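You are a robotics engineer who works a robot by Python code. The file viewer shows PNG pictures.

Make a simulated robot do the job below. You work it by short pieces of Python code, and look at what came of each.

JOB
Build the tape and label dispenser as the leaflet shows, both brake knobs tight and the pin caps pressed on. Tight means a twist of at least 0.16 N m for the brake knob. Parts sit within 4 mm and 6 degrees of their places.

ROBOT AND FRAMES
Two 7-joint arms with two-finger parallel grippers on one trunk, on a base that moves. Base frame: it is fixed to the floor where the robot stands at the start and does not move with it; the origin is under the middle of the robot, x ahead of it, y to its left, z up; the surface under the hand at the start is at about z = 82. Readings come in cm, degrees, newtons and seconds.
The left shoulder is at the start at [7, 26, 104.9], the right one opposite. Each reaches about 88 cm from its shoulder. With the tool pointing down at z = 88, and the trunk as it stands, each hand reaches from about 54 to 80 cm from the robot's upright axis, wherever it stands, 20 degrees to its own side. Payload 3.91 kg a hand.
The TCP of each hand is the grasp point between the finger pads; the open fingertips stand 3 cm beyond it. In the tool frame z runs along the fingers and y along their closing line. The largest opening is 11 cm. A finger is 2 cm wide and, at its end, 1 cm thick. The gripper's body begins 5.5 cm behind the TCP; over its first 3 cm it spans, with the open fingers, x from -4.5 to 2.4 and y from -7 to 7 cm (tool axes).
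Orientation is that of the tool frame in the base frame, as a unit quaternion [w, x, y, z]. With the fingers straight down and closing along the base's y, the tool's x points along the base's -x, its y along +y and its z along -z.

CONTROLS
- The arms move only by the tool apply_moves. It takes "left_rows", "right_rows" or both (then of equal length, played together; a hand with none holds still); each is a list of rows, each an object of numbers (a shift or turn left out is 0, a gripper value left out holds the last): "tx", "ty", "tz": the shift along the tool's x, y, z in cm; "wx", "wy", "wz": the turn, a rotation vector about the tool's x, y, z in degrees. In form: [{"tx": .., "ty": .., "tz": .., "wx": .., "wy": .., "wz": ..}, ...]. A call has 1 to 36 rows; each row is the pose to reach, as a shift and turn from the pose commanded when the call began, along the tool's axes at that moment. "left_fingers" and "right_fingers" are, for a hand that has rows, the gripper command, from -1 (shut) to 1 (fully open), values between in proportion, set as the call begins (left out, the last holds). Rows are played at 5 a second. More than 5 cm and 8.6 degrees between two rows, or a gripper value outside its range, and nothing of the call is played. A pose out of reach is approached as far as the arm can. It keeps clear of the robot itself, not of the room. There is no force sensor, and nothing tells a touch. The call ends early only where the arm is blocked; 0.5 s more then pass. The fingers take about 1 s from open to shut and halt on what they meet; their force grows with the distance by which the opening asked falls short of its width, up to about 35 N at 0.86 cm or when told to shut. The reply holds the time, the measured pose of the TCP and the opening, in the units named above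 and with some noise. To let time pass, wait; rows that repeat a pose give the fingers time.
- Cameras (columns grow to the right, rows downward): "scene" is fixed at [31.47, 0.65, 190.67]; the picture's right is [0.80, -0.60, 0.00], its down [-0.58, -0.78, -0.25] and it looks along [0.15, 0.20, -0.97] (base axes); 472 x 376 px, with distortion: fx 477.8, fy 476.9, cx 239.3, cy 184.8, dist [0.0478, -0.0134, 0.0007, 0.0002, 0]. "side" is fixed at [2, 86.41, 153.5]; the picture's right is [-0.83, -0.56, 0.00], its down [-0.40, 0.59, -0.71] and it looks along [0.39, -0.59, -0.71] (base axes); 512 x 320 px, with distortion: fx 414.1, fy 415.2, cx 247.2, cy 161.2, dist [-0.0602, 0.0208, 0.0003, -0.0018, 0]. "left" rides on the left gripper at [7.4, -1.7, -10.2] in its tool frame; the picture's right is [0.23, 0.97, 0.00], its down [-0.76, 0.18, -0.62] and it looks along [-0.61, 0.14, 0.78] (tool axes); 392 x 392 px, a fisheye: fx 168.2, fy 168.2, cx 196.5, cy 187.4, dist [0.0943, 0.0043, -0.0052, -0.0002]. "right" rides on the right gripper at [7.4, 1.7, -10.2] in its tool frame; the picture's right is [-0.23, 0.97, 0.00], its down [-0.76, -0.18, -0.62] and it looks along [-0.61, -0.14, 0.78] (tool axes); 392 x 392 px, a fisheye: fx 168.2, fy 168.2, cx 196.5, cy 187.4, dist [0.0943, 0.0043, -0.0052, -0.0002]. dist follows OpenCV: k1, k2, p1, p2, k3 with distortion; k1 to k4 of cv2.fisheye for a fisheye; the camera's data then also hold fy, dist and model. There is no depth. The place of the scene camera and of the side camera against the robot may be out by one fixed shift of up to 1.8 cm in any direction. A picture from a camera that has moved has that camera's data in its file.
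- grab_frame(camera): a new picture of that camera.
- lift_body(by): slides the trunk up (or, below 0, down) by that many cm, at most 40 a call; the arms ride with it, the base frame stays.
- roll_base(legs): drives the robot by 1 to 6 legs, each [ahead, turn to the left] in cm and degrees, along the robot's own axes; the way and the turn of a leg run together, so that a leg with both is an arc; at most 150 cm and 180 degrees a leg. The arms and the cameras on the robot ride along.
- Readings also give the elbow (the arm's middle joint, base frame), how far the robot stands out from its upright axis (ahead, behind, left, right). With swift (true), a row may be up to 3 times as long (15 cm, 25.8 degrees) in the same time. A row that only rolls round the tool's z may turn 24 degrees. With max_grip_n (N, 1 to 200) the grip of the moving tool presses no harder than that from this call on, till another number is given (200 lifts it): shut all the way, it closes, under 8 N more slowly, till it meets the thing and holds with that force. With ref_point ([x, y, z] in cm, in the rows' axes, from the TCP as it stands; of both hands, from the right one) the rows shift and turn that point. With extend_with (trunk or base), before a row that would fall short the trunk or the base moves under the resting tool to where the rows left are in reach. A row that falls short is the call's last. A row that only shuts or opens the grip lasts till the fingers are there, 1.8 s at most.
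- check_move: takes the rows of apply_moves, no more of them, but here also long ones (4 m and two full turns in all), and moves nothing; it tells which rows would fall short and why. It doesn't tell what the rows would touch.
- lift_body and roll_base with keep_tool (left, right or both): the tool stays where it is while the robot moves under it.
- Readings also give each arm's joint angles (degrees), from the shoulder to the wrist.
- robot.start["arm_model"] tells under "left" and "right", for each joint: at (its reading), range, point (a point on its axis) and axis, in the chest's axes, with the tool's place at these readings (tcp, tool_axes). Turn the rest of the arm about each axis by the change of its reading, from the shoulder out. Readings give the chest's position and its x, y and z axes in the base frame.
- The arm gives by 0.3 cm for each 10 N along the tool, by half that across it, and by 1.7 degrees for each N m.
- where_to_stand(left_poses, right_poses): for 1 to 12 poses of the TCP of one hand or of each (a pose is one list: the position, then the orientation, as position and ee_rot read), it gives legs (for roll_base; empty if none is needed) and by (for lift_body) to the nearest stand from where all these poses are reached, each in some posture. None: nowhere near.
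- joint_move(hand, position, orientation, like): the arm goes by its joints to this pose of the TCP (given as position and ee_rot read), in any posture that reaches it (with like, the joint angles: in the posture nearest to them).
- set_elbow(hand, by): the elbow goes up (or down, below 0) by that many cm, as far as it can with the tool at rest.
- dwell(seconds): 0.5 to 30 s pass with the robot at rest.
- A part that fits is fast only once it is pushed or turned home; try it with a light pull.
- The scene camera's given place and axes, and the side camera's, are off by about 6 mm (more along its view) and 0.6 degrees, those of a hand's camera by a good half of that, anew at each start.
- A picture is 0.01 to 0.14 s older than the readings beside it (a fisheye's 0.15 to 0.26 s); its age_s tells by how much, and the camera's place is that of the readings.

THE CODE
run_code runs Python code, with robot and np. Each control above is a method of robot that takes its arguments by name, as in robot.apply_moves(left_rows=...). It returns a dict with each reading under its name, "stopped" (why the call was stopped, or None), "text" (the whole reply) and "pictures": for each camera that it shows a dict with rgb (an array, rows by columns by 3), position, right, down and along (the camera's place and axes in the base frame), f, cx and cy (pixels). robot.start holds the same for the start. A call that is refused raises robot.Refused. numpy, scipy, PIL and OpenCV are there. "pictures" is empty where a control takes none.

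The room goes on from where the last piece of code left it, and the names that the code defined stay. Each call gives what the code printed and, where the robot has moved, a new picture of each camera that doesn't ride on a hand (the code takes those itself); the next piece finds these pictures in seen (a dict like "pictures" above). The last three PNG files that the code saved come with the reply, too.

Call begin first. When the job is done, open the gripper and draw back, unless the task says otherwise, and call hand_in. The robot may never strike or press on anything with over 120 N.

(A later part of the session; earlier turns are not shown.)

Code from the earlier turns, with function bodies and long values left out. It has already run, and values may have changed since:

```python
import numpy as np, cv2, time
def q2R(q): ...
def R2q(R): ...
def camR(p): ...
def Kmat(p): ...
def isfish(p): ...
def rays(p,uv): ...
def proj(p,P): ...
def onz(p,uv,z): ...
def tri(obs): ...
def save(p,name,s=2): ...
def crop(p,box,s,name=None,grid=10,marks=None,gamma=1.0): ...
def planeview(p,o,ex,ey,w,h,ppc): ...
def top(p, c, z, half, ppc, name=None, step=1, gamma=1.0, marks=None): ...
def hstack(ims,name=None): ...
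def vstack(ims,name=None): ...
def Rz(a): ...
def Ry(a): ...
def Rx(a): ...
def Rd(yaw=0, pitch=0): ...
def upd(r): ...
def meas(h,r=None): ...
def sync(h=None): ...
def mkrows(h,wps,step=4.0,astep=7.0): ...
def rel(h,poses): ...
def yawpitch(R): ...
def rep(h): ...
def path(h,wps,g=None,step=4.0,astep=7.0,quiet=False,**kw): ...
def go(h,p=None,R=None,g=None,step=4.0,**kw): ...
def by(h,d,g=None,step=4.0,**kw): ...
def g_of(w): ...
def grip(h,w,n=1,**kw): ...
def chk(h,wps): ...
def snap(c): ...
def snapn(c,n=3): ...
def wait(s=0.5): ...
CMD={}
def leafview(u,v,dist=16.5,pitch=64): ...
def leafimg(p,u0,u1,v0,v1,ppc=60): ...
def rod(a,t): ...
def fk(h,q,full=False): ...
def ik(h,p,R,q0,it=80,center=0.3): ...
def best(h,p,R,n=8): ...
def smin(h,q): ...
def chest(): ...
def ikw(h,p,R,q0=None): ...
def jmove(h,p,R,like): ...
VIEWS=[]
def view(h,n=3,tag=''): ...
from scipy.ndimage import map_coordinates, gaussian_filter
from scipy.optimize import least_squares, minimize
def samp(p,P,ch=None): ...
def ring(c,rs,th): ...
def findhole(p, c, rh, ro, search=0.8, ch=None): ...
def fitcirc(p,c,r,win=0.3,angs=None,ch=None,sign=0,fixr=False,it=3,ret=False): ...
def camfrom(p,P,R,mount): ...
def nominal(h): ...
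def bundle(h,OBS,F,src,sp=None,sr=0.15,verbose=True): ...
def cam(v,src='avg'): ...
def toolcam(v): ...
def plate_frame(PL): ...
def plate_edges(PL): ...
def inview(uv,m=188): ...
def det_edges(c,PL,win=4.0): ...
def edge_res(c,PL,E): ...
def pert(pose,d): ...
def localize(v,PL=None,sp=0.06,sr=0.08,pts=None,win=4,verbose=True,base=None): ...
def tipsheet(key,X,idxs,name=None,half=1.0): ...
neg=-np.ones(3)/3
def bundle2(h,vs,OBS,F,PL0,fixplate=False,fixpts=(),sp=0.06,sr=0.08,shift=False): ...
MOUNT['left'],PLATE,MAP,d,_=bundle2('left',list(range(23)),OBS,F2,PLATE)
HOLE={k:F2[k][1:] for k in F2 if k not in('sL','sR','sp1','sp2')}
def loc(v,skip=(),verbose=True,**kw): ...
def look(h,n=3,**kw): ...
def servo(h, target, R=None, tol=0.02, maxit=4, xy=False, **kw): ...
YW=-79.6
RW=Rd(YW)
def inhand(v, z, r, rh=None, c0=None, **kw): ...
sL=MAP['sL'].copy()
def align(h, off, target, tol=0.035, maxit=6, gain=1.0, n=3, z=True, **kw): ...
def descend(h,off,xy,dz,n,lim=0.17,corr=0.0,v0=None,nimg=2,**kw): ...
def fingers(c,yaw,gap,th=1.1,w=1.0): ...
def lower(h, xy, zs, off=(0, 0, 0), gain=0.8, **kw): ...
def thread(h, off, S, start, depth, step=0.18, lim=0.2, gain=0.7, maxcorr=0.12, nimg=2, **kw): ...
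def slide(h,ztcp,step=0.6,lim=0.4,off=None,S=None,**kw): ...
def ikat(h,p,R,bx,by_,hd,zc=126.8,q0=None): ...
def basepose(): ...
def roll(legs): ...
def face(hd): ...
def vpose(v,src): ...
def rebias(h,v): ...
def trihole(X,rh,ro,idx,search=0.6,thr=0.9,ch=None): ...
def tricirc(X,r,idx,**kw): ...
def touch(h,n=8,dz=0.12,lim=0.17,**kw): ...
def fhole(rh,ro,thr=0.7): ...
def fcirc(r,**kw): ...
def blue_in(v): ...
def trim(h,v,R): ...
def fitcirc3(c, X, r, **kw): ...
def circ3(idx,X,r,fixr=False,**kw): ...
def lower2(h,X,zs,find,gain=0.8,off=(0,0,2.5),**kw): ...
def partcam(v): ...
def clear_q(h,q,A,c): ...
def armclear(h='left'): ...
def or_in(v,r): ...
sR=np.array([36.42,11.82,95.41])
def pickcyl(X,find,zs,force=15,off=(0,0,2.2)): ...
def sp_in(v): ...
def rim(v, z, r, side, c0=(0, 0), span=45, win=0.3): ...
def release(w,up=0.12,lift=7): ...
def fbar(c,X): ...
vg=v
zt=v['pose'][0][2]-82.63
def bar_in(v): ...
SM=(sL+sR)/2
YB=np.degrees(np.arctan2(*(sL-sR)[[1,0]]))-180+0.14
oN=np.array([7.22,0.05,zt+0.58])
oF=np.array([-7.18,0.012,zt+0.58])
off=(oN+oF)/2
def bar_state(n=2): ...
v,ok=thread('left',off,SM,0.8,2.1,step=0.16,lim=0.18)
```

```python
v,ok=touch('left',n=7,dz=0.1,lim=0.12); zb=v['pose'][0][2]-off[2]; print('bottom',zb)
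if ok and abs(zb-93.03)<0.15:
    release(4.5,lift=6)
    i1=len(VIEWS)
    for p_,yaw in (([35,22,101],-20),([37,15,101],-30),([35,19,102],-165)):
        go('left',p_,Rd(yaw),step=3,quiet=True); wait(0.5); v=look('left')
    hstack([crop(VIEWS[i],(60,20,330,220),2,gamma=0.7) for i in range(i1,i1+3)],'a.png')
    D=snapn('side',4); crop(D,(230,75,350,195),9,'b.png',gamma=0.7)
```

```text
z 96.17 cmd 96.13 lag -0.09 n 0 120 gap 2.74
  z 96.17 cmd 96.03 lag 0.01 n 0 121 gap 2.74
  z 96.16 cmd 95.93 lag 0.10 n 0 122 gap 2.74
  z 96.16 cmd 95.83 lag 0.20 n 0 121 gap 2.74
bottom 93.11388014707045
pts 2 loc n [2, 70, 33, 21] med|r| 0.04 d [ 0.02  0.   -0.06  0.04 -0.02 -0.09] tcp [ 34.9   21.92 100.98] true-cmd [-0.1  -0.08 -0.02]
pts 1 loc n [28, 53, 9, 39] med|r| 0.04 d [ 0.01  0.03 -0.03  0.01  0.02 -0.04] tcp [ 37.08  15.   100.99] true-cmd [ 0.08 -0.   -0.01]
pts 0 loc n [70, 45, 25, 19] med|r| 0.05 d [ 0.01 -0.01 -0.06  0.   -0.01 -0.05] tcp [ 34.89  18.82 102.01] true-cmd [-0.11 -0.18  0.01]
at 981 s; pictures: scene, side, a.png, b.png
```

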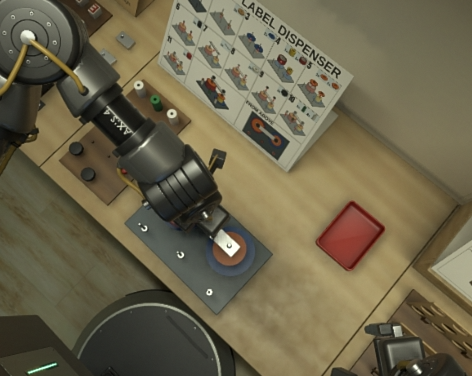

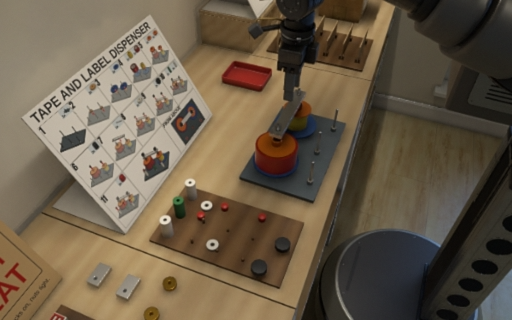

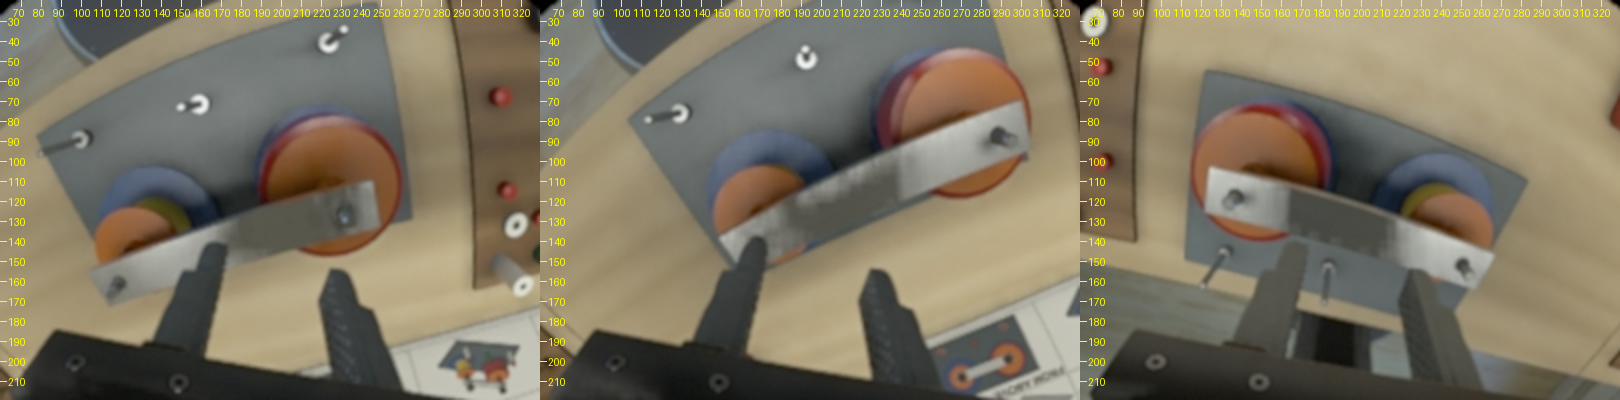

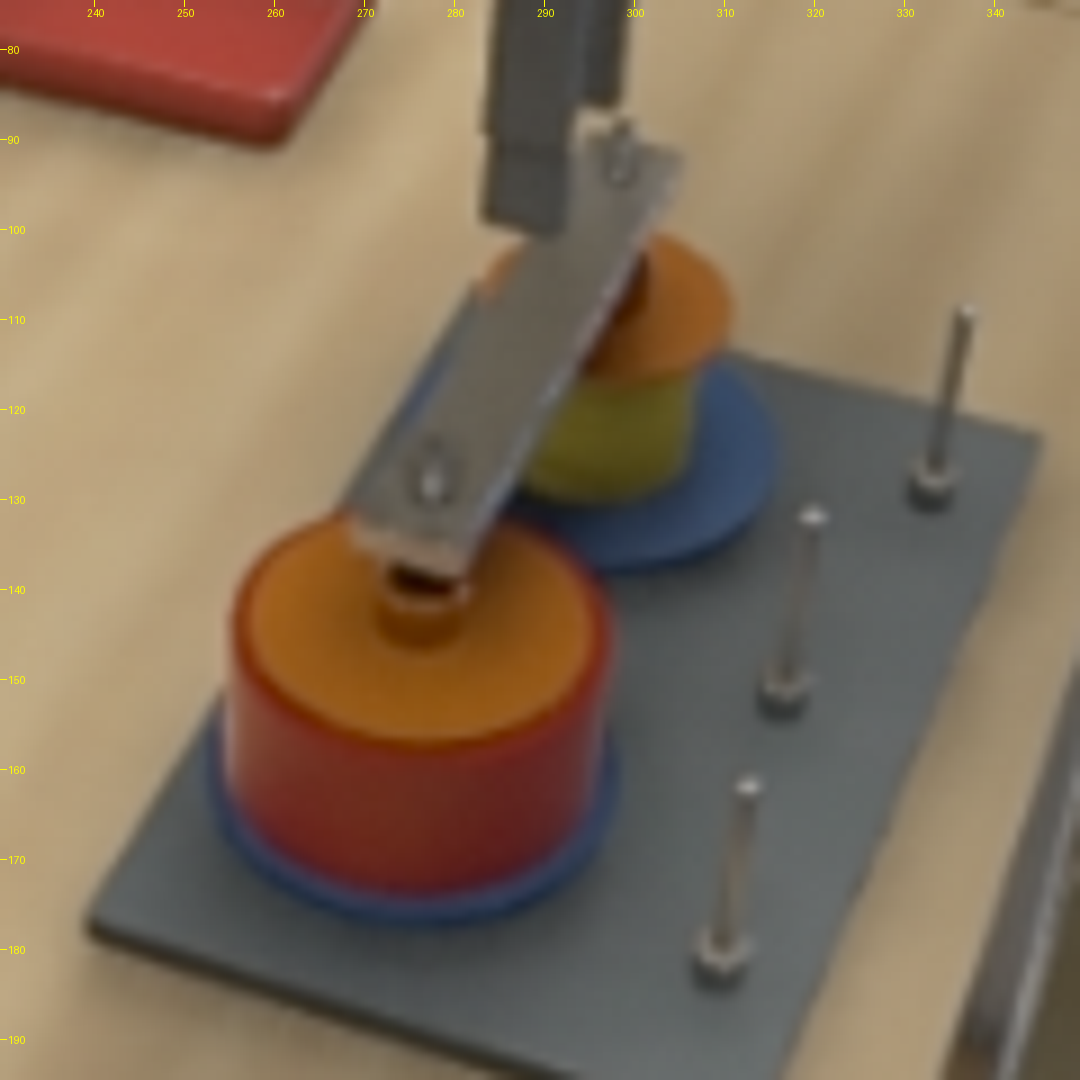

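```python
go('left',[34,24,103],Rd(-60),step=3,g=g_of(3.4)); face(20)
w1=MAP['ww1'].copy(); RWW=Rd(-17)
path('left',[([w1[0],w1[1],101],RWW),([w1[0],w1[1],92],None,2)],step=2.5); wait(0.7); v=look('left'); rebias('left',v)
go('left',[w1[0],w1[1],88.8],RWW,step=1); wait(0.5); v=look('left'); c=cam(v)
top(c,(35,49),82.8,8,55,'b.png',gamma=0.7,marks=fingers(w1,-17,3.4)+fingers(MAP['ww2'],-30,3.3))
v,X=lower2('left',w1,[87.4,86.4,85.92],fhole(.42,.9),off=(0,0,2.6))
crop(v,(130,90,270,210),6,'a.png',gamma=0.6)
```

```text
left t=985 pos [ 33.73  23.89 103.13] err [-0.27 -0.11  0.13] ypr [-60.1   -0.16   0.04] gap 3.43 J [112, 22, -116, 124, -65, 8, 118] stop None
base [-5.81  0.02] 19.77 [-5.79, -0.31, 19.6] took 1.7
left t=987 pos [ 29.52  30.06 103.09] err [-0.02 -0.03  0.09] ypr [-50.82  -0.21  -0.1 ] gap 3.43 J [112, 22, -116, 124, -65, 8, 118] stop None
left t=991 pos [32.4  52.38 92.14] err [0.12 0.01 0.14] ypr [-17.61  -0.21  -0.15] gap 3.43 J [98, 42, -123, 93, -62, 5, 103] stop None
pts 1 loc n [20, 0, 0, 0] med|r| 0.07 d [ 0.03 -0.04  0.03 -0.06 -0.02  0.09] tcp [32.34 52.29 92.23] true-cmd [ 0.06 -0.08  0.23]
left t=993 pos [32.24 52.27 88.84] err [-0.04 -0.1   0.04] ypr [-16.91  -0.18   0.44] gap 3.43 J [94, 41, -123, 90, -60, 2, 103] stop None
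pts 0 loc n [19, 0, 0, 0] med|r| 0.05 d [ 0.08  0.01  0.05 -0.03 -0.03  0.06] tcp [32.29 52.33 88.96] true-cmd [ 0.01 -0.04  0.16]
  z 88.96 obj [32.28 52.4  83.56] True exy [-0.01  0.06] ypr [-16.88  -0.01   0.35] gap 3.43 n 0 19
  z 87.40 obj [32.3  52.42 83.56] True exy [ 0.06 -0.03] ypr [-16.92  -0.01   0.39] gap 3.43 n 0 19
  z 86.27 obj [32.28 52.42 83.56] True exy [-0.01 -0.08] ypr [-16.92  -0.03   0.34] gap 3.43 n 0 19
  z 85.91 obj [32.27 52.37 83.56] True exy [0.01 0.05] ypr [-16.85   0.02   0.35] gap 3.43 n 0 14
at 1000 s; pictures: scene, side, b.png, a.png
```

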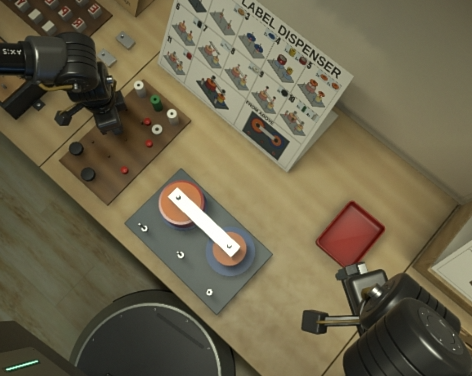

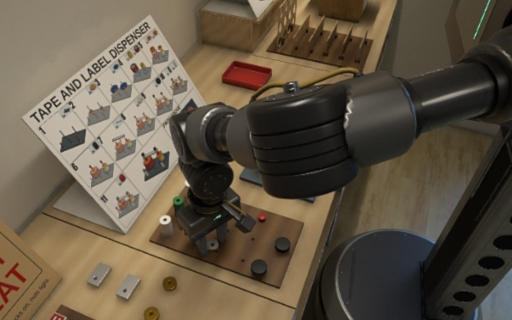

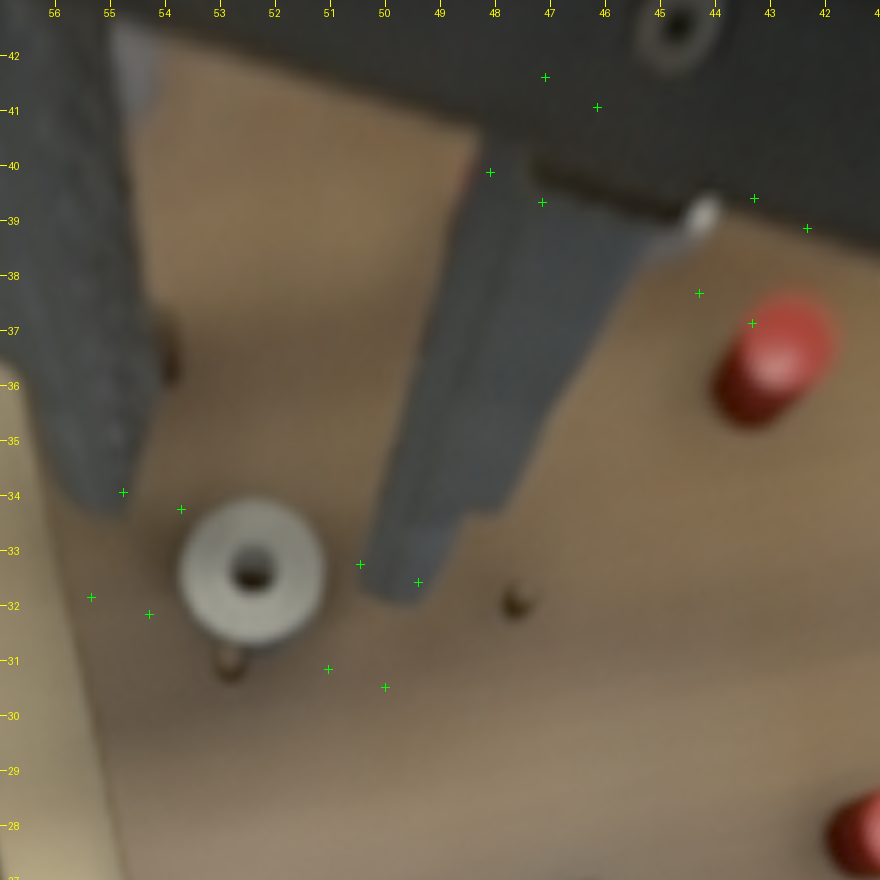

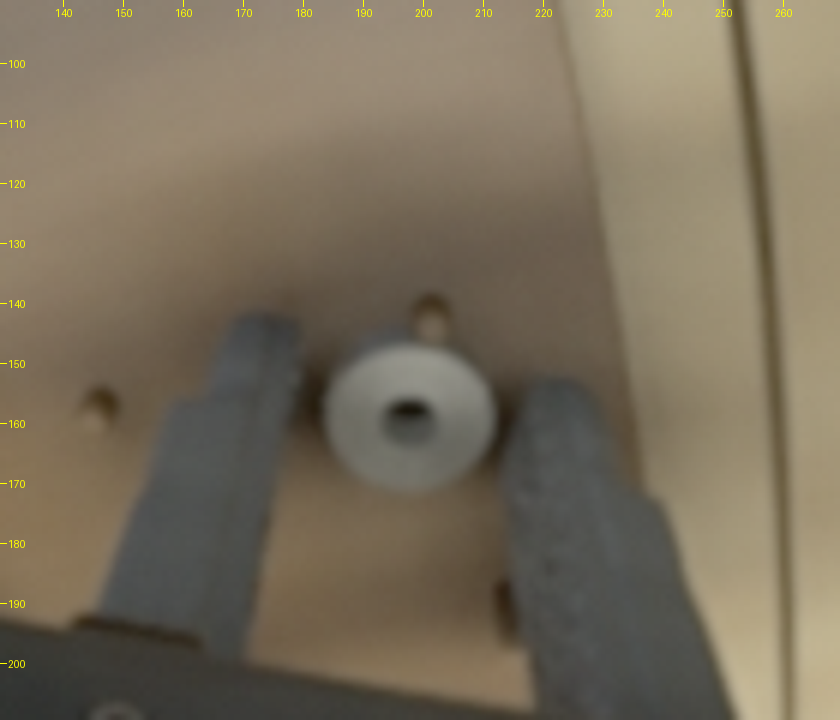

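```python
del HOLE['ww1']
def ww_in(v): return inhand(v,zt,1.25,win=0.2), inhand(v,zt,0.44,win=0.18)
grip('left',0,max_grip_n=12); v=look('left'); vg=v; zt=v['pose'][0][2]-83.58; print(zt,ww_in(v))
by('left',[0.05,0,2],step=0.5); v=look('left'); print(ww_in(v))
path('left',[([w1[0],w1[1],101],None),([sL[0],sL[1],102],RW)],step=2.5); wait(0.7); v=look('left'); print(yawpitch(v['pose'][1]))
by('left',[0,0,-2],step=0.6); wait(0.7); v=look('left'); print(yawpitch(v['pose'][1]),ww_in(v))
hstack([crop(vg,(150,110,250,200),7,gamma=0.7),crop(v,(150,110,250,200),7,gamma=0.7)],'a.png')
```

```text
left t=1002 pos [32.23 52.38 85.92] err [-0.09  0.05  0.04] ypr [-16.8   -0.03   0.23] gap 2.2 J [90, 40, -123, 87, -57, 1, 101] stop None
pts 0 loc n [14, 0, 0, 0] med|r| 0.06 d [-0.02 -0.   -0.02  0.01  0.01 -0.02] tcp [32.21 52.36 85.91] true-cmd [-0.1   0.03  0.03]
2.3339638374910407 ((array([-0.03,  0.02,  2.33]), np.float64(1.2188517828965855), 0.019643862511524834), (array([-0.05,  0.03,  2.33]), np.float64(0.40741244843888763), 0.00619217965491764))
left t=1004 pos [32.32 52.36 87.66] err [-0.05  0.03 -0.22] ypr [-16.8   -0.03   0.23] gap 2.2 J [93, 41, -123, 90, -59, 2, 102] stop None
pts 0 loc n [20, 0, 0, 0] med|r| 0.04 d [ 0.05  0.01  0.04 -0.03 -0.02  0.04] tcp [32.28 52.42 87.76] true-cmd [-0.09  0.09 -0.12]
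((array([-0.  ,  0.09,  2.33]), np.float64(1.2453105158627256), 0.023560386883652362), (array([-0.02,  0.03,  2.33]), np.float64(0.41707198007928725), 0.006430308932035306))
left t=1008 pos [ 33.74  25.78 101.48] err [-0.09 -0.17 -0.52] ypr [-79.29  -0.4    0.12] gap 2.18 J [108, 14, -113, 114, -67, 8, 88] stop None
pts 0 loc n [16, 66, 42, 0] med|r| 0.05 d [ 0.02 -0.09 -0.   -0.03 -0.01  0.04] tcp [ 33.7   25.69 101.57] true-cmd [-0.12 -0.26 -0.43]
[-79.12  -0.27   0.18]
left t=1010 pos [33.84 25.97 99.49] err [ 0.01  0.02 -0.51] ypr [-79.13  -0.32   0.03] gap 2.18 J [106, 14, -115, 113, -65, 6, 88] stop None
pts 0 loc n [14, 60, 42, 0] med|r| 0.05 d [ 0.06 -0.09 -0.   -0.03 -0.03  0.02] tcp [33.83 25.9  99.55] true-cmd [ 0.01 -0.05 -0.45]
[-79.16  -0.29   0.17] ((array([-0.06,  0.05,  2.33]), np.float64(1.1754953863837314), 0.015705135955236926), (array([-0.01,  0.03,  2.33]), np.float64(0.43773665955326196), 0.010584762327743136))
at 1012 s; pictures: scene, side, a.png
```

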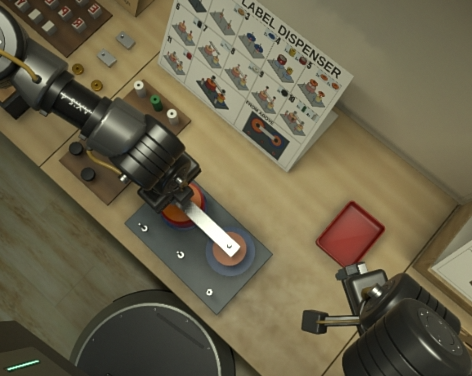

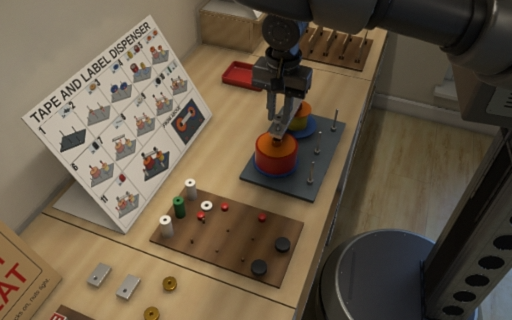

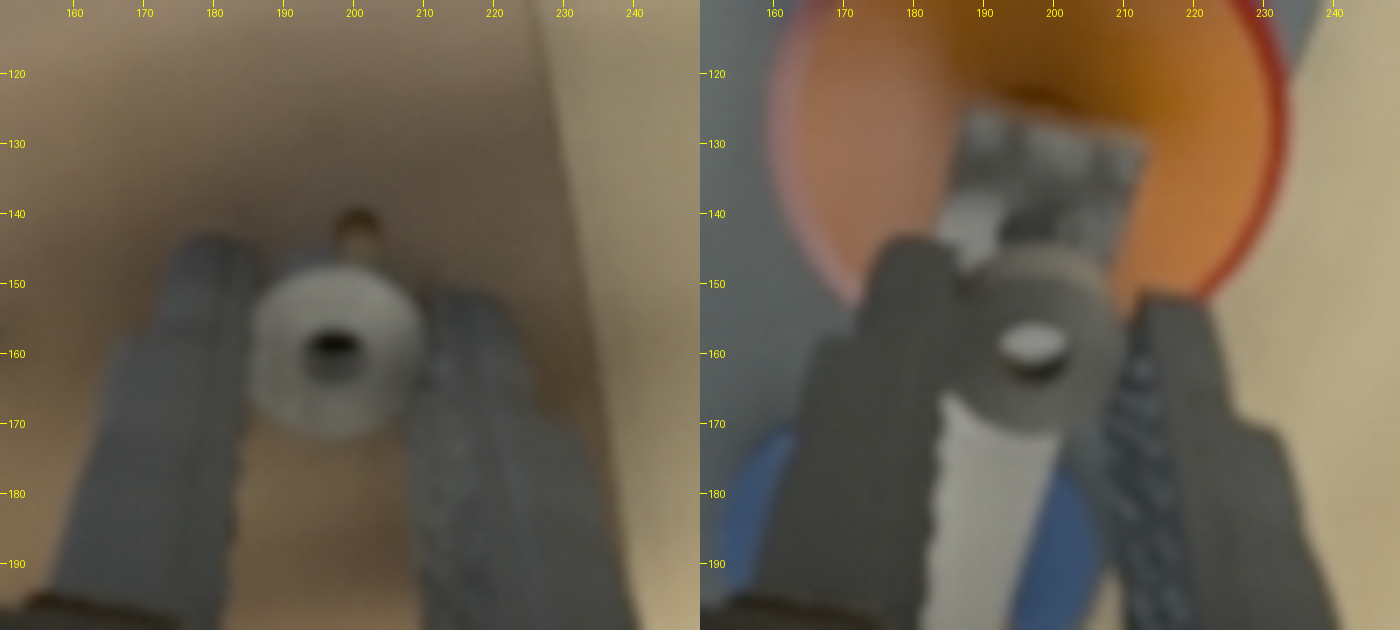

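```python
off=[-0.03,0.03,zt+0.79]
v,ok=thread('left',off,sL,0.8,1.5,step=0.17)
if ok: v,ok=touch('left',n=6,dz=0.1,lim=0.12)
zb=v['pose'][0][2]-off[2]; print('bottom',zb,ww_in(v)); crop(v,(130,90,270,210),6,'a.png',gamma=0.7)
```

```text
h 0.84 lag 0.00 exy [-0.01  0.02] ypr [-79.2   -0.31   0.19] gap 2.18 n 0 114
  h 0.86 lag 0.18 exy [-0.01  0.01] ypr [-79.16  -0.28   0.19] gap 2.18 n 0 115
  h 0.71 lag 0.11 exy [-0.05  0.  ] ypr [-79.16  -0.27   0.19] gap 2.18 n 0 113
  h 0.49 lag -0.03 exy [ 0.02 -0.04] ypr [-79.18  -0.31   0.21] gap 2.18 n 0 112
  h 0.36 lag 0.03 exy [0.07 0.04] ypr [-79.19  -0.29   0.2 ] gap 2.18 n 0 112
  h 0.26 lag 0.08 exy [-0.02 -0.04] ypr [-79.18  -0.32   0.21] gap 2.18 n 0 112
  h 0.10 lag 0.09 exy [ 0.07 -0.02] ypr [-79.18  -0.3    0.18] gap 2.18 n 0 111
  h 0.07 lag 0.05 exy [-0.05  0.04] ypr [-79.18  -0.28   0.19] gap 2.18 n 0 112
  h 0.02 lag 0.01 exy [-0.05 -0.09] ypr [-79.18  -0.29   0.15] gap 2.18 n 0 111
  h -0.17 lag -0.02 exy [ 0.01 -0.01] ypr [-79.19  -0.33   0.2 ] gap 2.18 n 0 111
  h -0.29 lag 0.04 exy [-0.01 -0.  ] ypr [-79.18  -0.32   0.21] gap 2.18 n 0 112
  h -0.53 lag -0.03 exy [0.03 0.09] ypr [-79.2   -0.35   0.15] gap 2.18 n 0 110
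  h -0.62 lag 0.04 exy [-0.05 -0.  ] ypr [-79.17  -0.28   0.2 ] gap 2.18 n 0 110
  h -0.88 lag -0.05 exy [-0.01 -0.01] ypr [-79.4   -0.33   0.22] gap 2.18 n 0 109
  h -1.01 lag -0.01 exy [0.02 0.06] ypr [-79.67  -0.27   0.22] gap 2.18 n 0 109
  h -1.24 lag -0.07 exy [-0.    0.06] ypr [-79.69  -0.28   0.19] gap 2.18 n 0 108
  h -1.36 lag -0.01 exy [0.05 0.  ] ypr [-79.69  -0.27   0.21] gap 2.18 n 0 110
  h -1.47 lag 0.02 exy [-0.02 -0.05] ypr [-79.69  -0.24   0.19] gap 2.2 n 0 108
  z 96.96 cmd 97.16 lag 0.00 n 0 107 gap 2.19
  z 96.96 cmd 97.06 lag 0.10 n 0 107 gap 2.19
  z 96.96 cmd 96.96 lag 0.21 n 0 108 gap 2.19
bottom 93.83916183936184 ((array([-0.02,  0.05,  2.33]), np.float64(1.20245788510461), 0.037355336481511014), (array([-0.06, -0.01,  2.33]), np.float64(0.48483299917516354), 0.019699908106759673))
at 1034 s; pictures: scene, side, a.png
```

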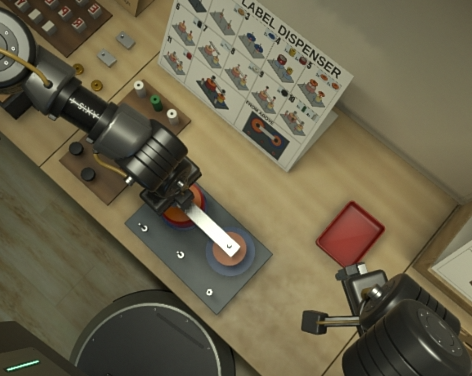

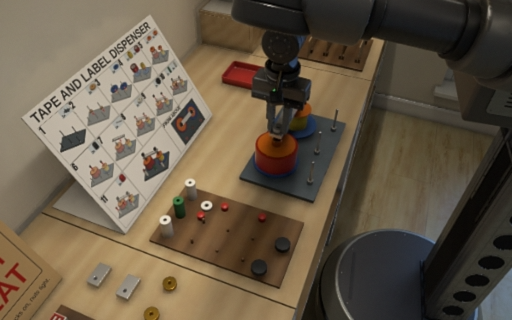

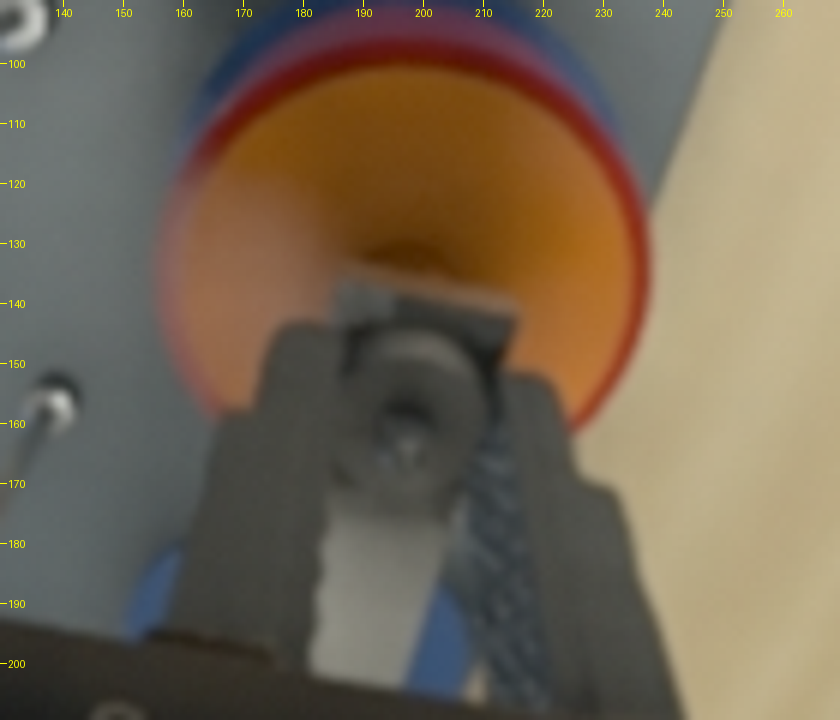

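```python
p0=CMD['left'][0]+[0,0,0.05]
for d in ([0.1,0],[0,0.1],[-0.1,0],[0,-0.1],[0,0]):
    go('left',p0+np.r_[d,0],quiet=True); v=look('left',2,verbose=False); P,R=v['pose']; print(d,P+R@off,'lag %.2f'%(P[2]-CMD['left'][0][2]))
release(3.5,up=0.1,lift=4); v=look('left'); c=cam(v)
print(fitcirc(c,[sL[0],sL[1],94.5],1.2,win=0.2)); crop(v,(130,90,270,210),6,'a.png',gamma=0.7)
```

```text
[0.1, 0] [33.84 25.99 93.82] lag -0.07
[0, 0.1] [33.86 25.97 93.75] lag -0.13
[-0.1, 0] [33.8  25.96 93.76] lag -0.13
[0, -0.1] [33.8  25.95 93.76] lag -0.12
[0, 0] [33.81 25.96 93.76] lag -0.12
pts 0 loc n [20, 63, 42, 0] med|r| 0.05 d [ 0.07 -0.03  0.01 -0.02 -0.05  0.06] tcp [ 33.65  26.01 100.93] true-cmd [-0.12 -0.   -0.18]
(array([33.83, 25.94, 94.5 ]), np.float64(1.2007209795667977), 0.014486215200398833)
at 1042 s; pictures: scene, side, a.png
```

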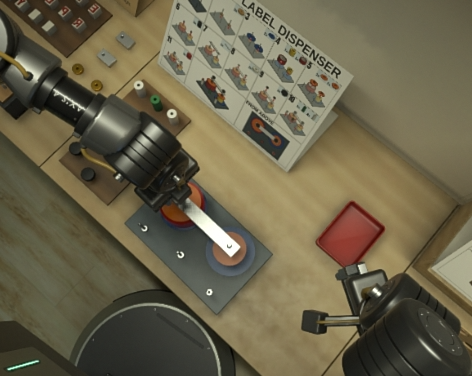

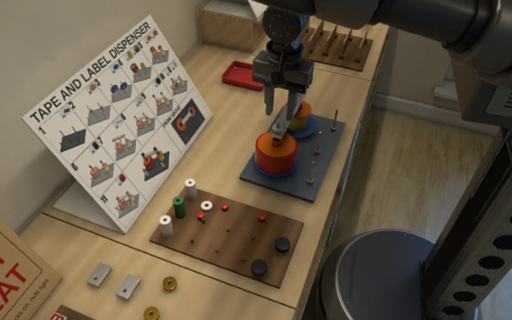

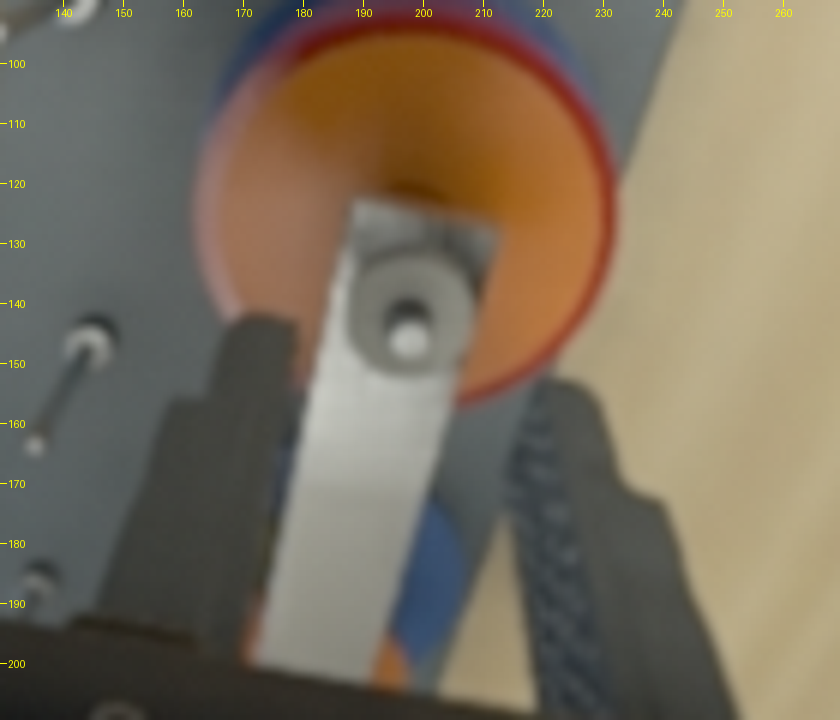

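```python
w2=MAP['ww2'].copy(); RWW=Rd(-30)
path('left',[([w2[0],w2[1],101],RWW),([w2[0],w2[1],93],None,2)],step=2.5,g=g_of(3.2)); wait(0.7); v=look('left'); rebias('left',v)
go('left',[w2[0],w2[1],91.5],RWW,step=1); wait(0.5); v=look('left'); c=cam(v)
top(c,(39,46),82.8,7,60,'b.png',gamma=0.7,marks=fingers(w2,-30,3.2))
v,X=lower2('left',w2,[89.5,88,87.2,86.4,85.92],fhole(.42,.9),off=(0,0,2.6))
crop(v,(130,90,270,210),6,'a.png',gamma=0.6)
```

```text
left t=1045 pos [39.34 45.19 92.97] err [-0.01 -0.01 -0.03] ypr [-29.91  -0.31   0.27] gap 3.19 J [97, 28, -121, 85, -64, 8, 98] stop None
pts 4 loc n [37, 0, 0, 1] med|r| 0.10 d [ 0.07 -0.1  -0.01 -0.07 -0.01  0.07] tcp [39.36 45.09 92.98] true-cmd [ 0.01 -0.11 -0.02]
left t=1047 pos [39.47 45.38 91.42] err [ 0.12  0.18 -0.08] ypr [-30.02   0.3    0.2 ] gap 3.19 J [95, 28, -121, 84, -62, 7, 96] stop None
pts 4 loc n [35, 0, 0, 1] med|r| 0.14 d [ 0.07 -0.08 -0.01 -0.08 -0.01  0.11] tcp [39.41 45.3  91.41] true-cmd [ 0.06  0.1  -0.09]
  z 91.41 obj [39.35 45.2  83.59] True exy [-0.08 -0.1 ] ypr [-29.86   0.34   0.11] gap 3.19 n 4 36
  z 89.54 obj [39.35 45.2  83.59] True exy [-0.03 -0.04] ypr [-29.91   0.3    0.1 ] gap 3.19 n 3 28
  z 87.94 obj [39.36 45.2  83.59] True exy [-0.05 -0.06] ypr [-29.9    0.3    0.13] gap 3.19 n 2 28
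  z 87.21 obj [39.36 45.21 83.59] True exy [0.05 0.06] ypr [-29.86   0.3    0.11] gap 3.19 n 3 25
  z 86.44 obj [39.37 45.19 83.59] True exy [ 0.05 -0.05] ypr [-29.89   0.34   0.07] gap 3.19 n 1 23
  z 85.95 obj [39.39 45.2  83.59] True exy [0.01 0.07] ypr [-29.9    0.33   0.09] gap 3.19 n 1 22
at 1058 s; pictures: scene, side, b.png, a.png
```

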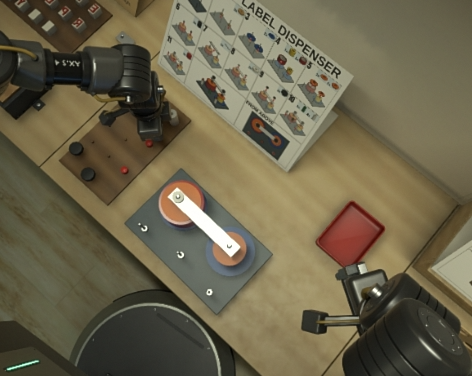

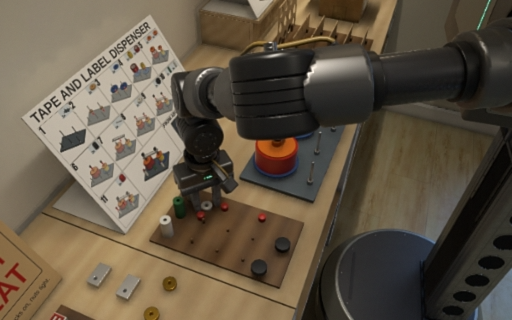

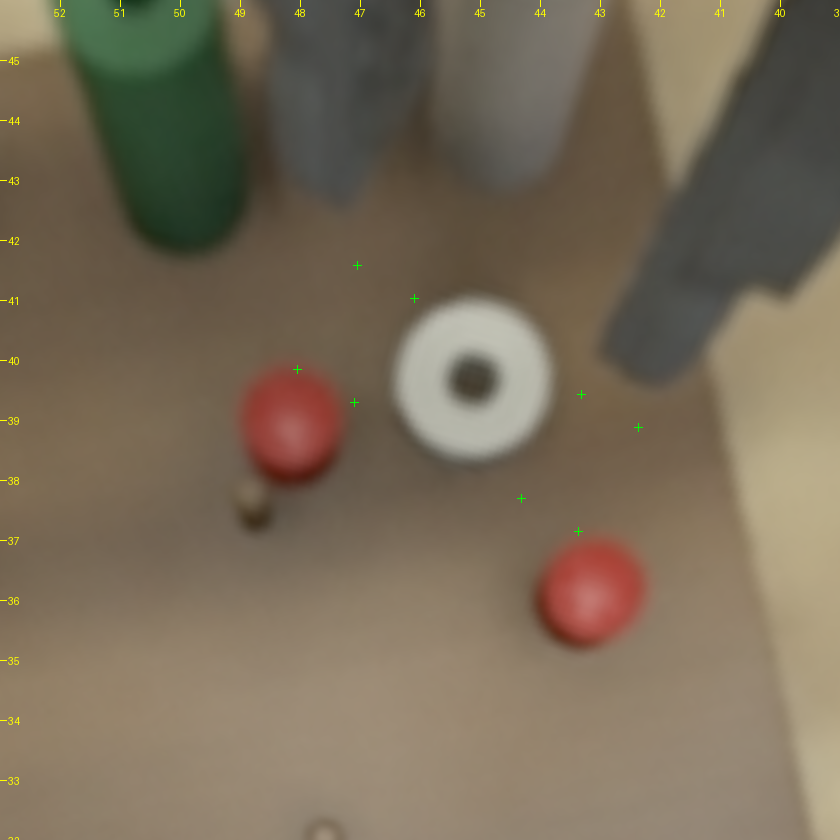

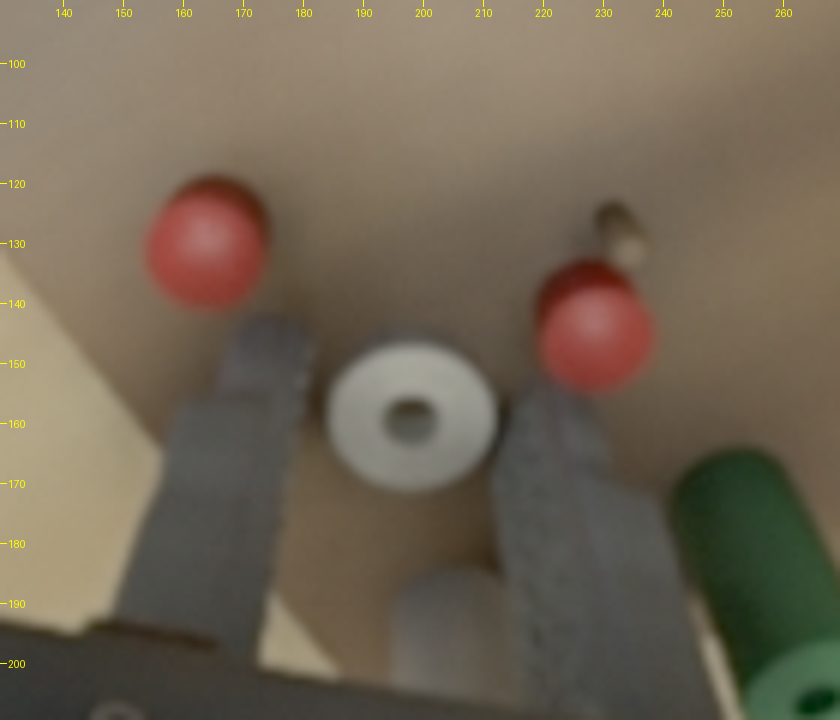

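```python
del HOLE['ww2']
grip('left',0,max_grip_n=12); v=look('left'); vg=v; zt=v['pose'][0][2]-83.59; a=ww_in(v); print(zt,a)
by('left',[0,0,3],step=0.7); v=look('left'); b=ww_in(v); print(b)
path('left',[([w2[0],w2[1],102],None),([32,29,103],Rd(-70))],step=2.5); face(10)
go('left',[sR[0],sR[1],102],RW,step=2.5); wait(0.7); v=look('left'); print(yawpitch(v['pose'][1]))
by('left',[0,0,-1.8],step=0.6); wait(0.7); v=look('left'); print(yawpitch(v['pose'][1]),ww_in(v))
hstack([crop(vg,(150,110,250,200),7,gamma=0.7),crop(v,(150,110,250,200),7,gamma=0.7)],'a.png')
```

```text
left t=1060 pos [39.31 45.27 86.02] err [-0.    0.22  0.03] ypr [-30.02   0.19   0.17] gap 2.29 J [89, 26, -122, 79, -58, 5, 94] stop None
pts 1 loc n [21, 0, 0, 0] med|r| 0.14 d [ 0.07 -0.02 -0.04 -0.04 -0.01  0.07] tcp [39.32 45.3  85.97] true-cmd [ 0.    0.25 -0.02]
2.37697447237214 ((array([-0.05,  0.  ,  2.38]), np.float64(1.2052999946600405), 0.012372417015438453), (array([-0.06,  0.  ,  2.38]), np.float64(0.41762670007416974), 0.003925732783488178))
left t=1061 pos [39.27 45.15 88.88] err [-0.04  0.1  -0.11] ypr [-30.02   0.19   0.17] gap 2.29 J [92, 27, -122, 82, -60, 6, 96] stop None
pts 2 loc n [27, 0, 0, 0] med|r| 0.06 d [ 0.07 -0.03 -0.04 -0.04 -0.01  0.08] tcp [39.4  45.05 88.86] true-cmd [ 0.09  0.01 -0.13]
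((array([-0.04,  0.01,  2.38]), np.float64(1.2069627320558274), 0.013752664923755376), (array([-0.05,  0.  ,  2.38]), np.float64(0.4228726844127421), 0.004066302733027688))
left t=1065 pos [ 31.96  29.19 103.03] err [-0.04  0.19  0.03] ypr [-70.21   0.19   0.13] gap 2.29 J [110, 21, -113, 118, -67, 9, 95] stop None
base [-5.58  0.07] 9.75 [-5.64, 0.33, 9.7] took 1.6
left t=1068 pos [ 36.49  22.3  102.89] err [-0.09  0.19 -0.11] ypr [-80.1    0.32  -0.03] gap 2.29 J [110, 21, -113, 118, -67, 9, 95] stop None
left t=1069 pos [ 36.34  11.97 102.  ] err [-0.08  0.15  0.  ] ypr [-79.61   0.07  -0.09] gap 2.29 J [107, 6, -110, 112, -67, 10, 106] stop None
pts 0 loc n [38, 50, 0, 21] med|r| 0.04 d [ 0.05 -0.    0.07  0.   -0.02  0.06] tcp [ 36.39  11.93 101.99] true-cmd [-0.03  0.11 -0.01]
[-79.61   0.18  -0.05]
left t=1071 pos [36.29 12.07 99.98] err [-0.13  0.25 -0.22] ypr [-79.7    0.07  -0.09] gap 2.29 J [105, 5, -111, 112, -67, 7, 106] stop None
pts 0 loc n [37, 48, 0, 21] med|r| 0.04 d [-0.02 -0.02  0.02 -0.03  0.01  0.05] tcp [ 36.21  12.   100.09] true-cmd [-0.21  0.18 -0.11]
[-79.6    0.15  -0.06] ((array([-0.06,  0.03,  2.38]), np.float64(1.1615125890611881), 0.01007876176538025), (array([-0.02,  0.01,  2.38]), np.float64(0.43894971538176103), 0.013486819662379024))
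at 1072 s; pictures: scene, side, a.png
```

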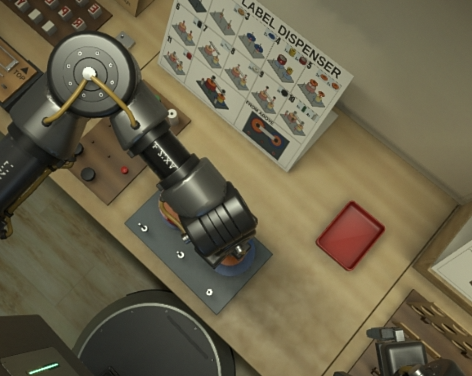

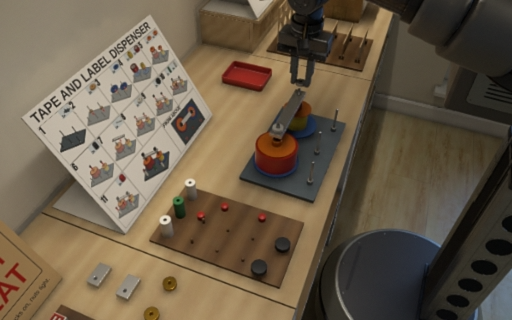

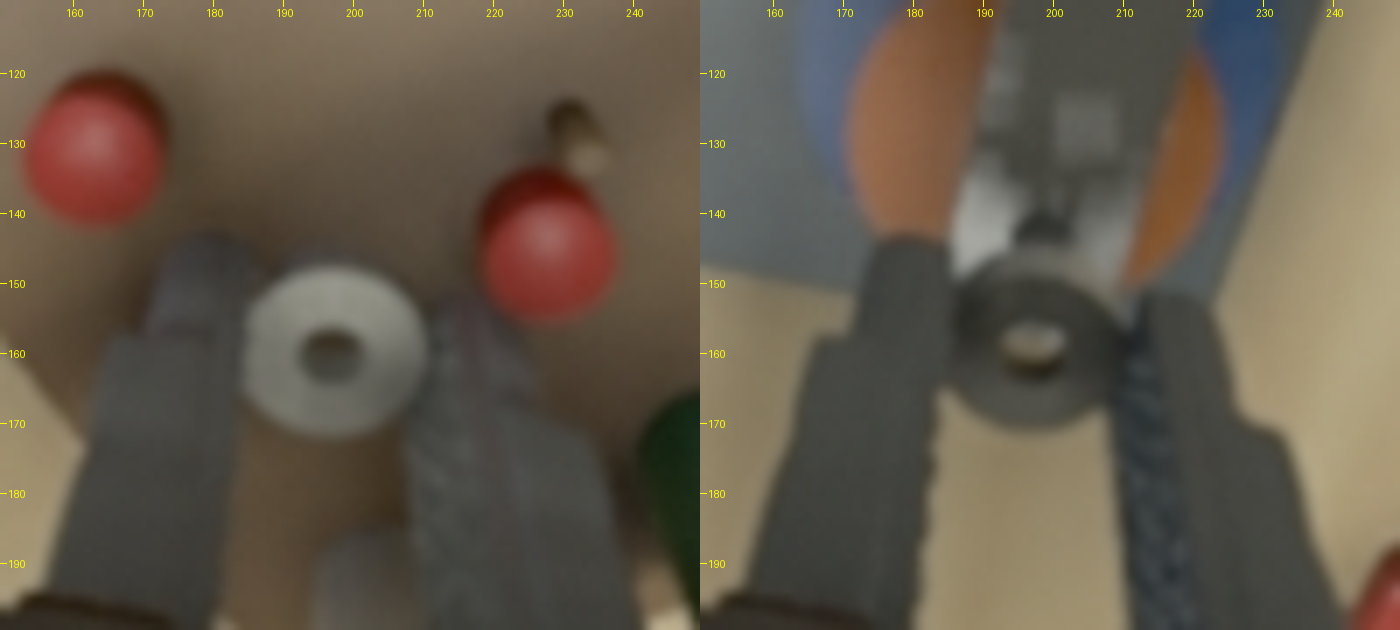

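```python
off=[-0.045,0.01,zt+0.8]
v,ok=thread('left',off,sR,0.8,1.45,step=0.17)
if ok: v,ok=touch('left',n=6,dz=0.1,lim=0.12)
zb=v['pose'][0][2]-off[2]; print('bottom',zb)
if ok:
    p0=CMD['left'][0]+[0,0,0.05]
    for d in ([0.1,0],[0,0.1],[-0.1,0],[0,-0.1],[0,0]):
        go('left',p0+np.r_[d,0],quiet=True); v=look('left',2,verbose=False); P,R=v['pose']; print(d,P+R@off,'lag %.2f'%(P[2]-CMD['left'][0][2]))
    if (P+R@off)[2]<93.9:
        release(3.6,up=0.1,lift=4.5); v=look('left'); print(fitcirc(cam(v),[sR[0],sR[1],94.5],1.2,win=0.2))
crop(v,(130,90,270,210),6,'a.png',gamma=0.7)
```

```text
h 0.75 lag 0.00 exy [-0.09  0.08] ypr [-79.63   0.12  -0.04] gap 2.29 n 0 104
  h 0.63 lag 0.04 exy [-0.03  0.02] ypr [-79.6    0.15  -0.05] gap 2.29 n 0 103
  h 0.61 lag 0.18 exy [-0.   0.1] ypr [-79.62   0.18  -0.11] gap 2.29 n 0 103
  h 0.40 lag 0.12 exy [0.06 0.04] ypr [-79.58   0.17  -0.07] gap 2.29 n 0 103
  h 0.27 lag 0.10 exy [-0.   -0.02] ypr [-79.61   0.19  -0.06] gap 2.29 n 0 102
  h 0.04 lag -0.02 exy [0.09 0.02] ypr [-79.63   0.15  -0.08] gap 2.29 n 0 101
  h -0.07 lag 0.05 exy [ 0.   -0.06] ypr [-79.59   0.14  -0.06] gap 2.29 n 0 102
  h -0.22 lag 0.07 exy [-0.02 -0.06] ypr [-79.63   0.17  -0.08] gap 2.29 n 0 101
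  h -0.40 lag 0.06 exy [-0.06 -0.02] ypr [-79.64   0.14  -0.09] gap 2.29 n 0 100
  h -0.65 lag -0.02 exy [0.   0.05] ypr [-79.63   0.17  -0.05] gap 2.29 n 0 99
  h -0.80 lag -0.00 exy [0.01 0.05] ypr [-79.62   0.14  -0.04] gap 2.29 n 0 98
  h -0.91 lag 0.05 exy [ 0.01 -0.09] ypr [-79.63   0.17  -0.08] gap 2.29 n 0 99
  h -1.03 lag 0.11 exy [ 0.   -0.09] ypr [-79.63   0.16  -0.04] gap 2.29 n 0 100
  h -1.25 lag 0.06 exy [-0.03 -0.08] ypr [-79.61   0.18  -0.09] gap 2.29 n 0 99
  h -1.38 lag 0.10 exy [-0.06 -0.05] ypr [-79.65   0.2   -0.08] gap 2.29 n 0 98
  h -1.48 lag 0.07 exy [-0.02 -0.09] ypr [-79.61   0.18  -0.08] gap 2.29 n 0 100
  z 97.08 cmd 96.95 lag 0.08 n 0 98 gap 2.29
  z 96.96 cmd 96.85 lag 0.06 n 0 98 gap 2.29
  z 96.96 cmd 96.75 lag 0.16 n 0 97 gap 2.29
  z 96.94 cmd 96.65 lag 0.24 n 0 97 gap 2.29
bottom 93.76398313474337
[0.1, 0] [36.49 11.79 93.77] lag 0.25
[0, 0.1] [36.47 11.81 93.76] lag 0.24
[-0.1, 0] [36.45 11.82 93.77] lag 0.24
[0, -0.1] [36.45 11.78 93.75] lag 0.23
[0, 0] [36.46 11.77 93.75] lag 0.23
pts 0 loc n [38, 49, 0, 23] med|r| 0.04 d [-0.05  0.05 -0.03  0.02  0.01  0.03] tcp [ 36.53  11.87 101.29] true-cmd [-0.06  0.14 -0.01]
(array([36.47, 11.87, 94.5 ]), np.float64(1.2917158925059988), 0.029935900925459835)
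at 1103 s; pictures: scene, side, a.png
```

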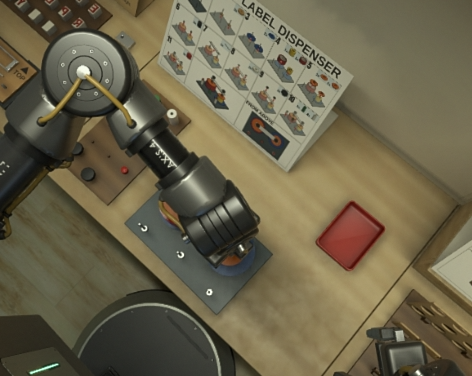

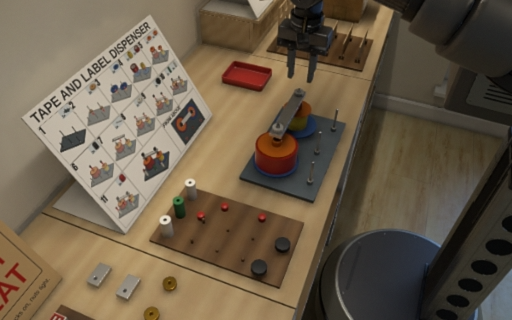

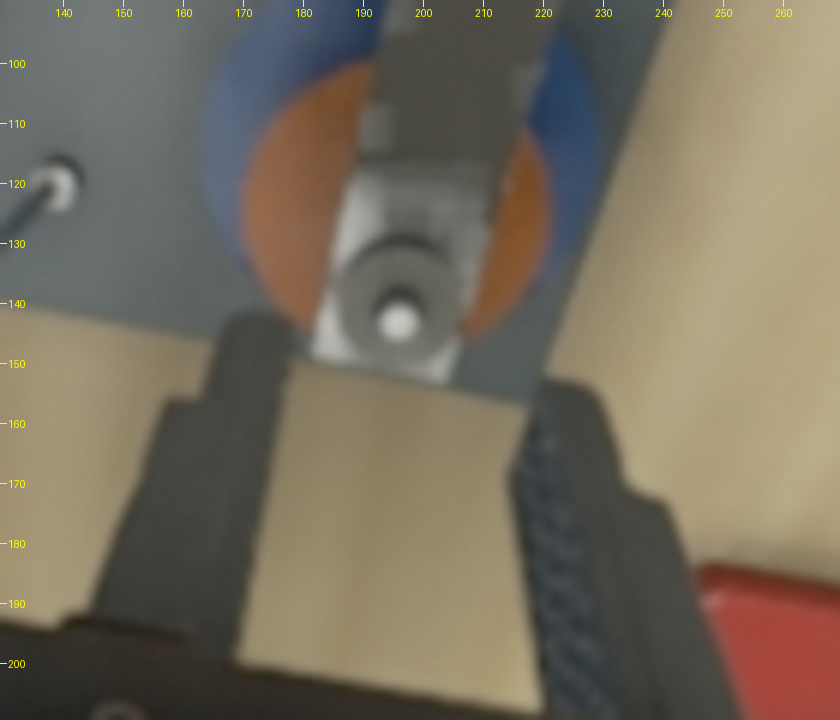

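```python
c=cam(v); print(findhole(c,sR,.29,.45,0.25,ch=neg))
go('left',[34,22,103],RW,step=3,g=g_of(4.6)); face(30)
i1=len(VIEWS)
for p_,R in (([21,48,101],Rd(YW)),([21,47,91],Rd(YW)),([21,48,91],Rd(-150)),([22,48,91],Rd(-10)),([22,43,90],Rd(-80,35))):
    q,e,m=ikw('left',p_,R); print(q.round(),round(e,2),round(m))
    if e>0.1: continue
    go('left',p_,R,step=2.5,quiet=True); wait(0.5); v=look('left')
hstack([top(cam(VIEWS[i]),(21,48.5),84.7,(3,6),36,gamma=0.6) for i in range(i1+1,i1+4)],'a.png')
uv=proj(cam(v),[21,48,84])[0]; crop(v,(uv[0]-60,max(0,uv[1]-60),uv[0]+60,uv[1]+50),9,'b.png',gamma=0.55)
```

```text
(array([36.44, 11.81, 95.41]), 0.9809291362762451)
left t=1104 pos [ 33.86  22.17 103.05] err [-0.14  0.17  0.05] ypr [-79.7    0.07  -0.09] gap 4.6 J [110, 22, -112, 124, -68, 8, 101] stop None
base [-5.68  0.  ] 29.85 [-5.77, -0.21, 30.0] took 2.0
left t=1107 pos [ 23.76  34.5  103.1 ] err [-0.2   0.18  0.1 ] ypr [-59.59  -0.06   0.1 ] gap 4.6 J [110, 22, -112, 124, -68, 8, 101] stop None
[ 108.   40. -117.  117.  -71.    6.   55.] 0.0 13
pts 3 loc n [0, 6, 32, 0] med|r| 0.02 d [-0.   -0.02  0.04 -0.01 -0.01 -0.03] tcp [ 20.65  48.13 100.59] true-cmd [-0.35  0.13 -0.41]
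[  92.   39. -113.  111.  -69.   -7.   51.] 0.0 15
pts 1 loc n [0, 0, 0, 0] med|r| -1.00 d [-0.02 -0.02 -0.03 -0.01  0.02 -0.01] tcp [21.03 47.06 90.92] true-cmd [ 0.03  0.06 -0.08]
[  91.   40. -113.  110.  -69.   -6.  -21.] 0.0 15
pts 0 loc n [19, 9, 0, 0] med|r| 0.03 d [ 0.02  0.   -0.03  0.02  0.    0.01] tcp [21.02 47.96 90.99] true-cmd [ 0.02 -0.04 -0.01]
[  90.   39. -112.  107.  -69.   -6.  118.] 0.0 15
pts 0 loc n [0, 38, 0, 1] med|r| 0.05 d [ 0.03  0.01 -0.01  0.01 -0.    0.07] tcp [21.95 48.16 91.  ] true-cmd [-0.05  0.16 -0.  ]
[ 73.  49. -94.  99. -58.  17.  29.] 0.0 26
pts 0 loc n [15, 35, 0, 9] med|r| 0.08 d [-0.03 -0.    0.05 -0.01 -0.02  0.  ] tcp [21.88 43.05 89.94] true-cmd [-0.12  0.05 -0.06]
at 1125 s; pictures: scene, side, a.png, b.png
```

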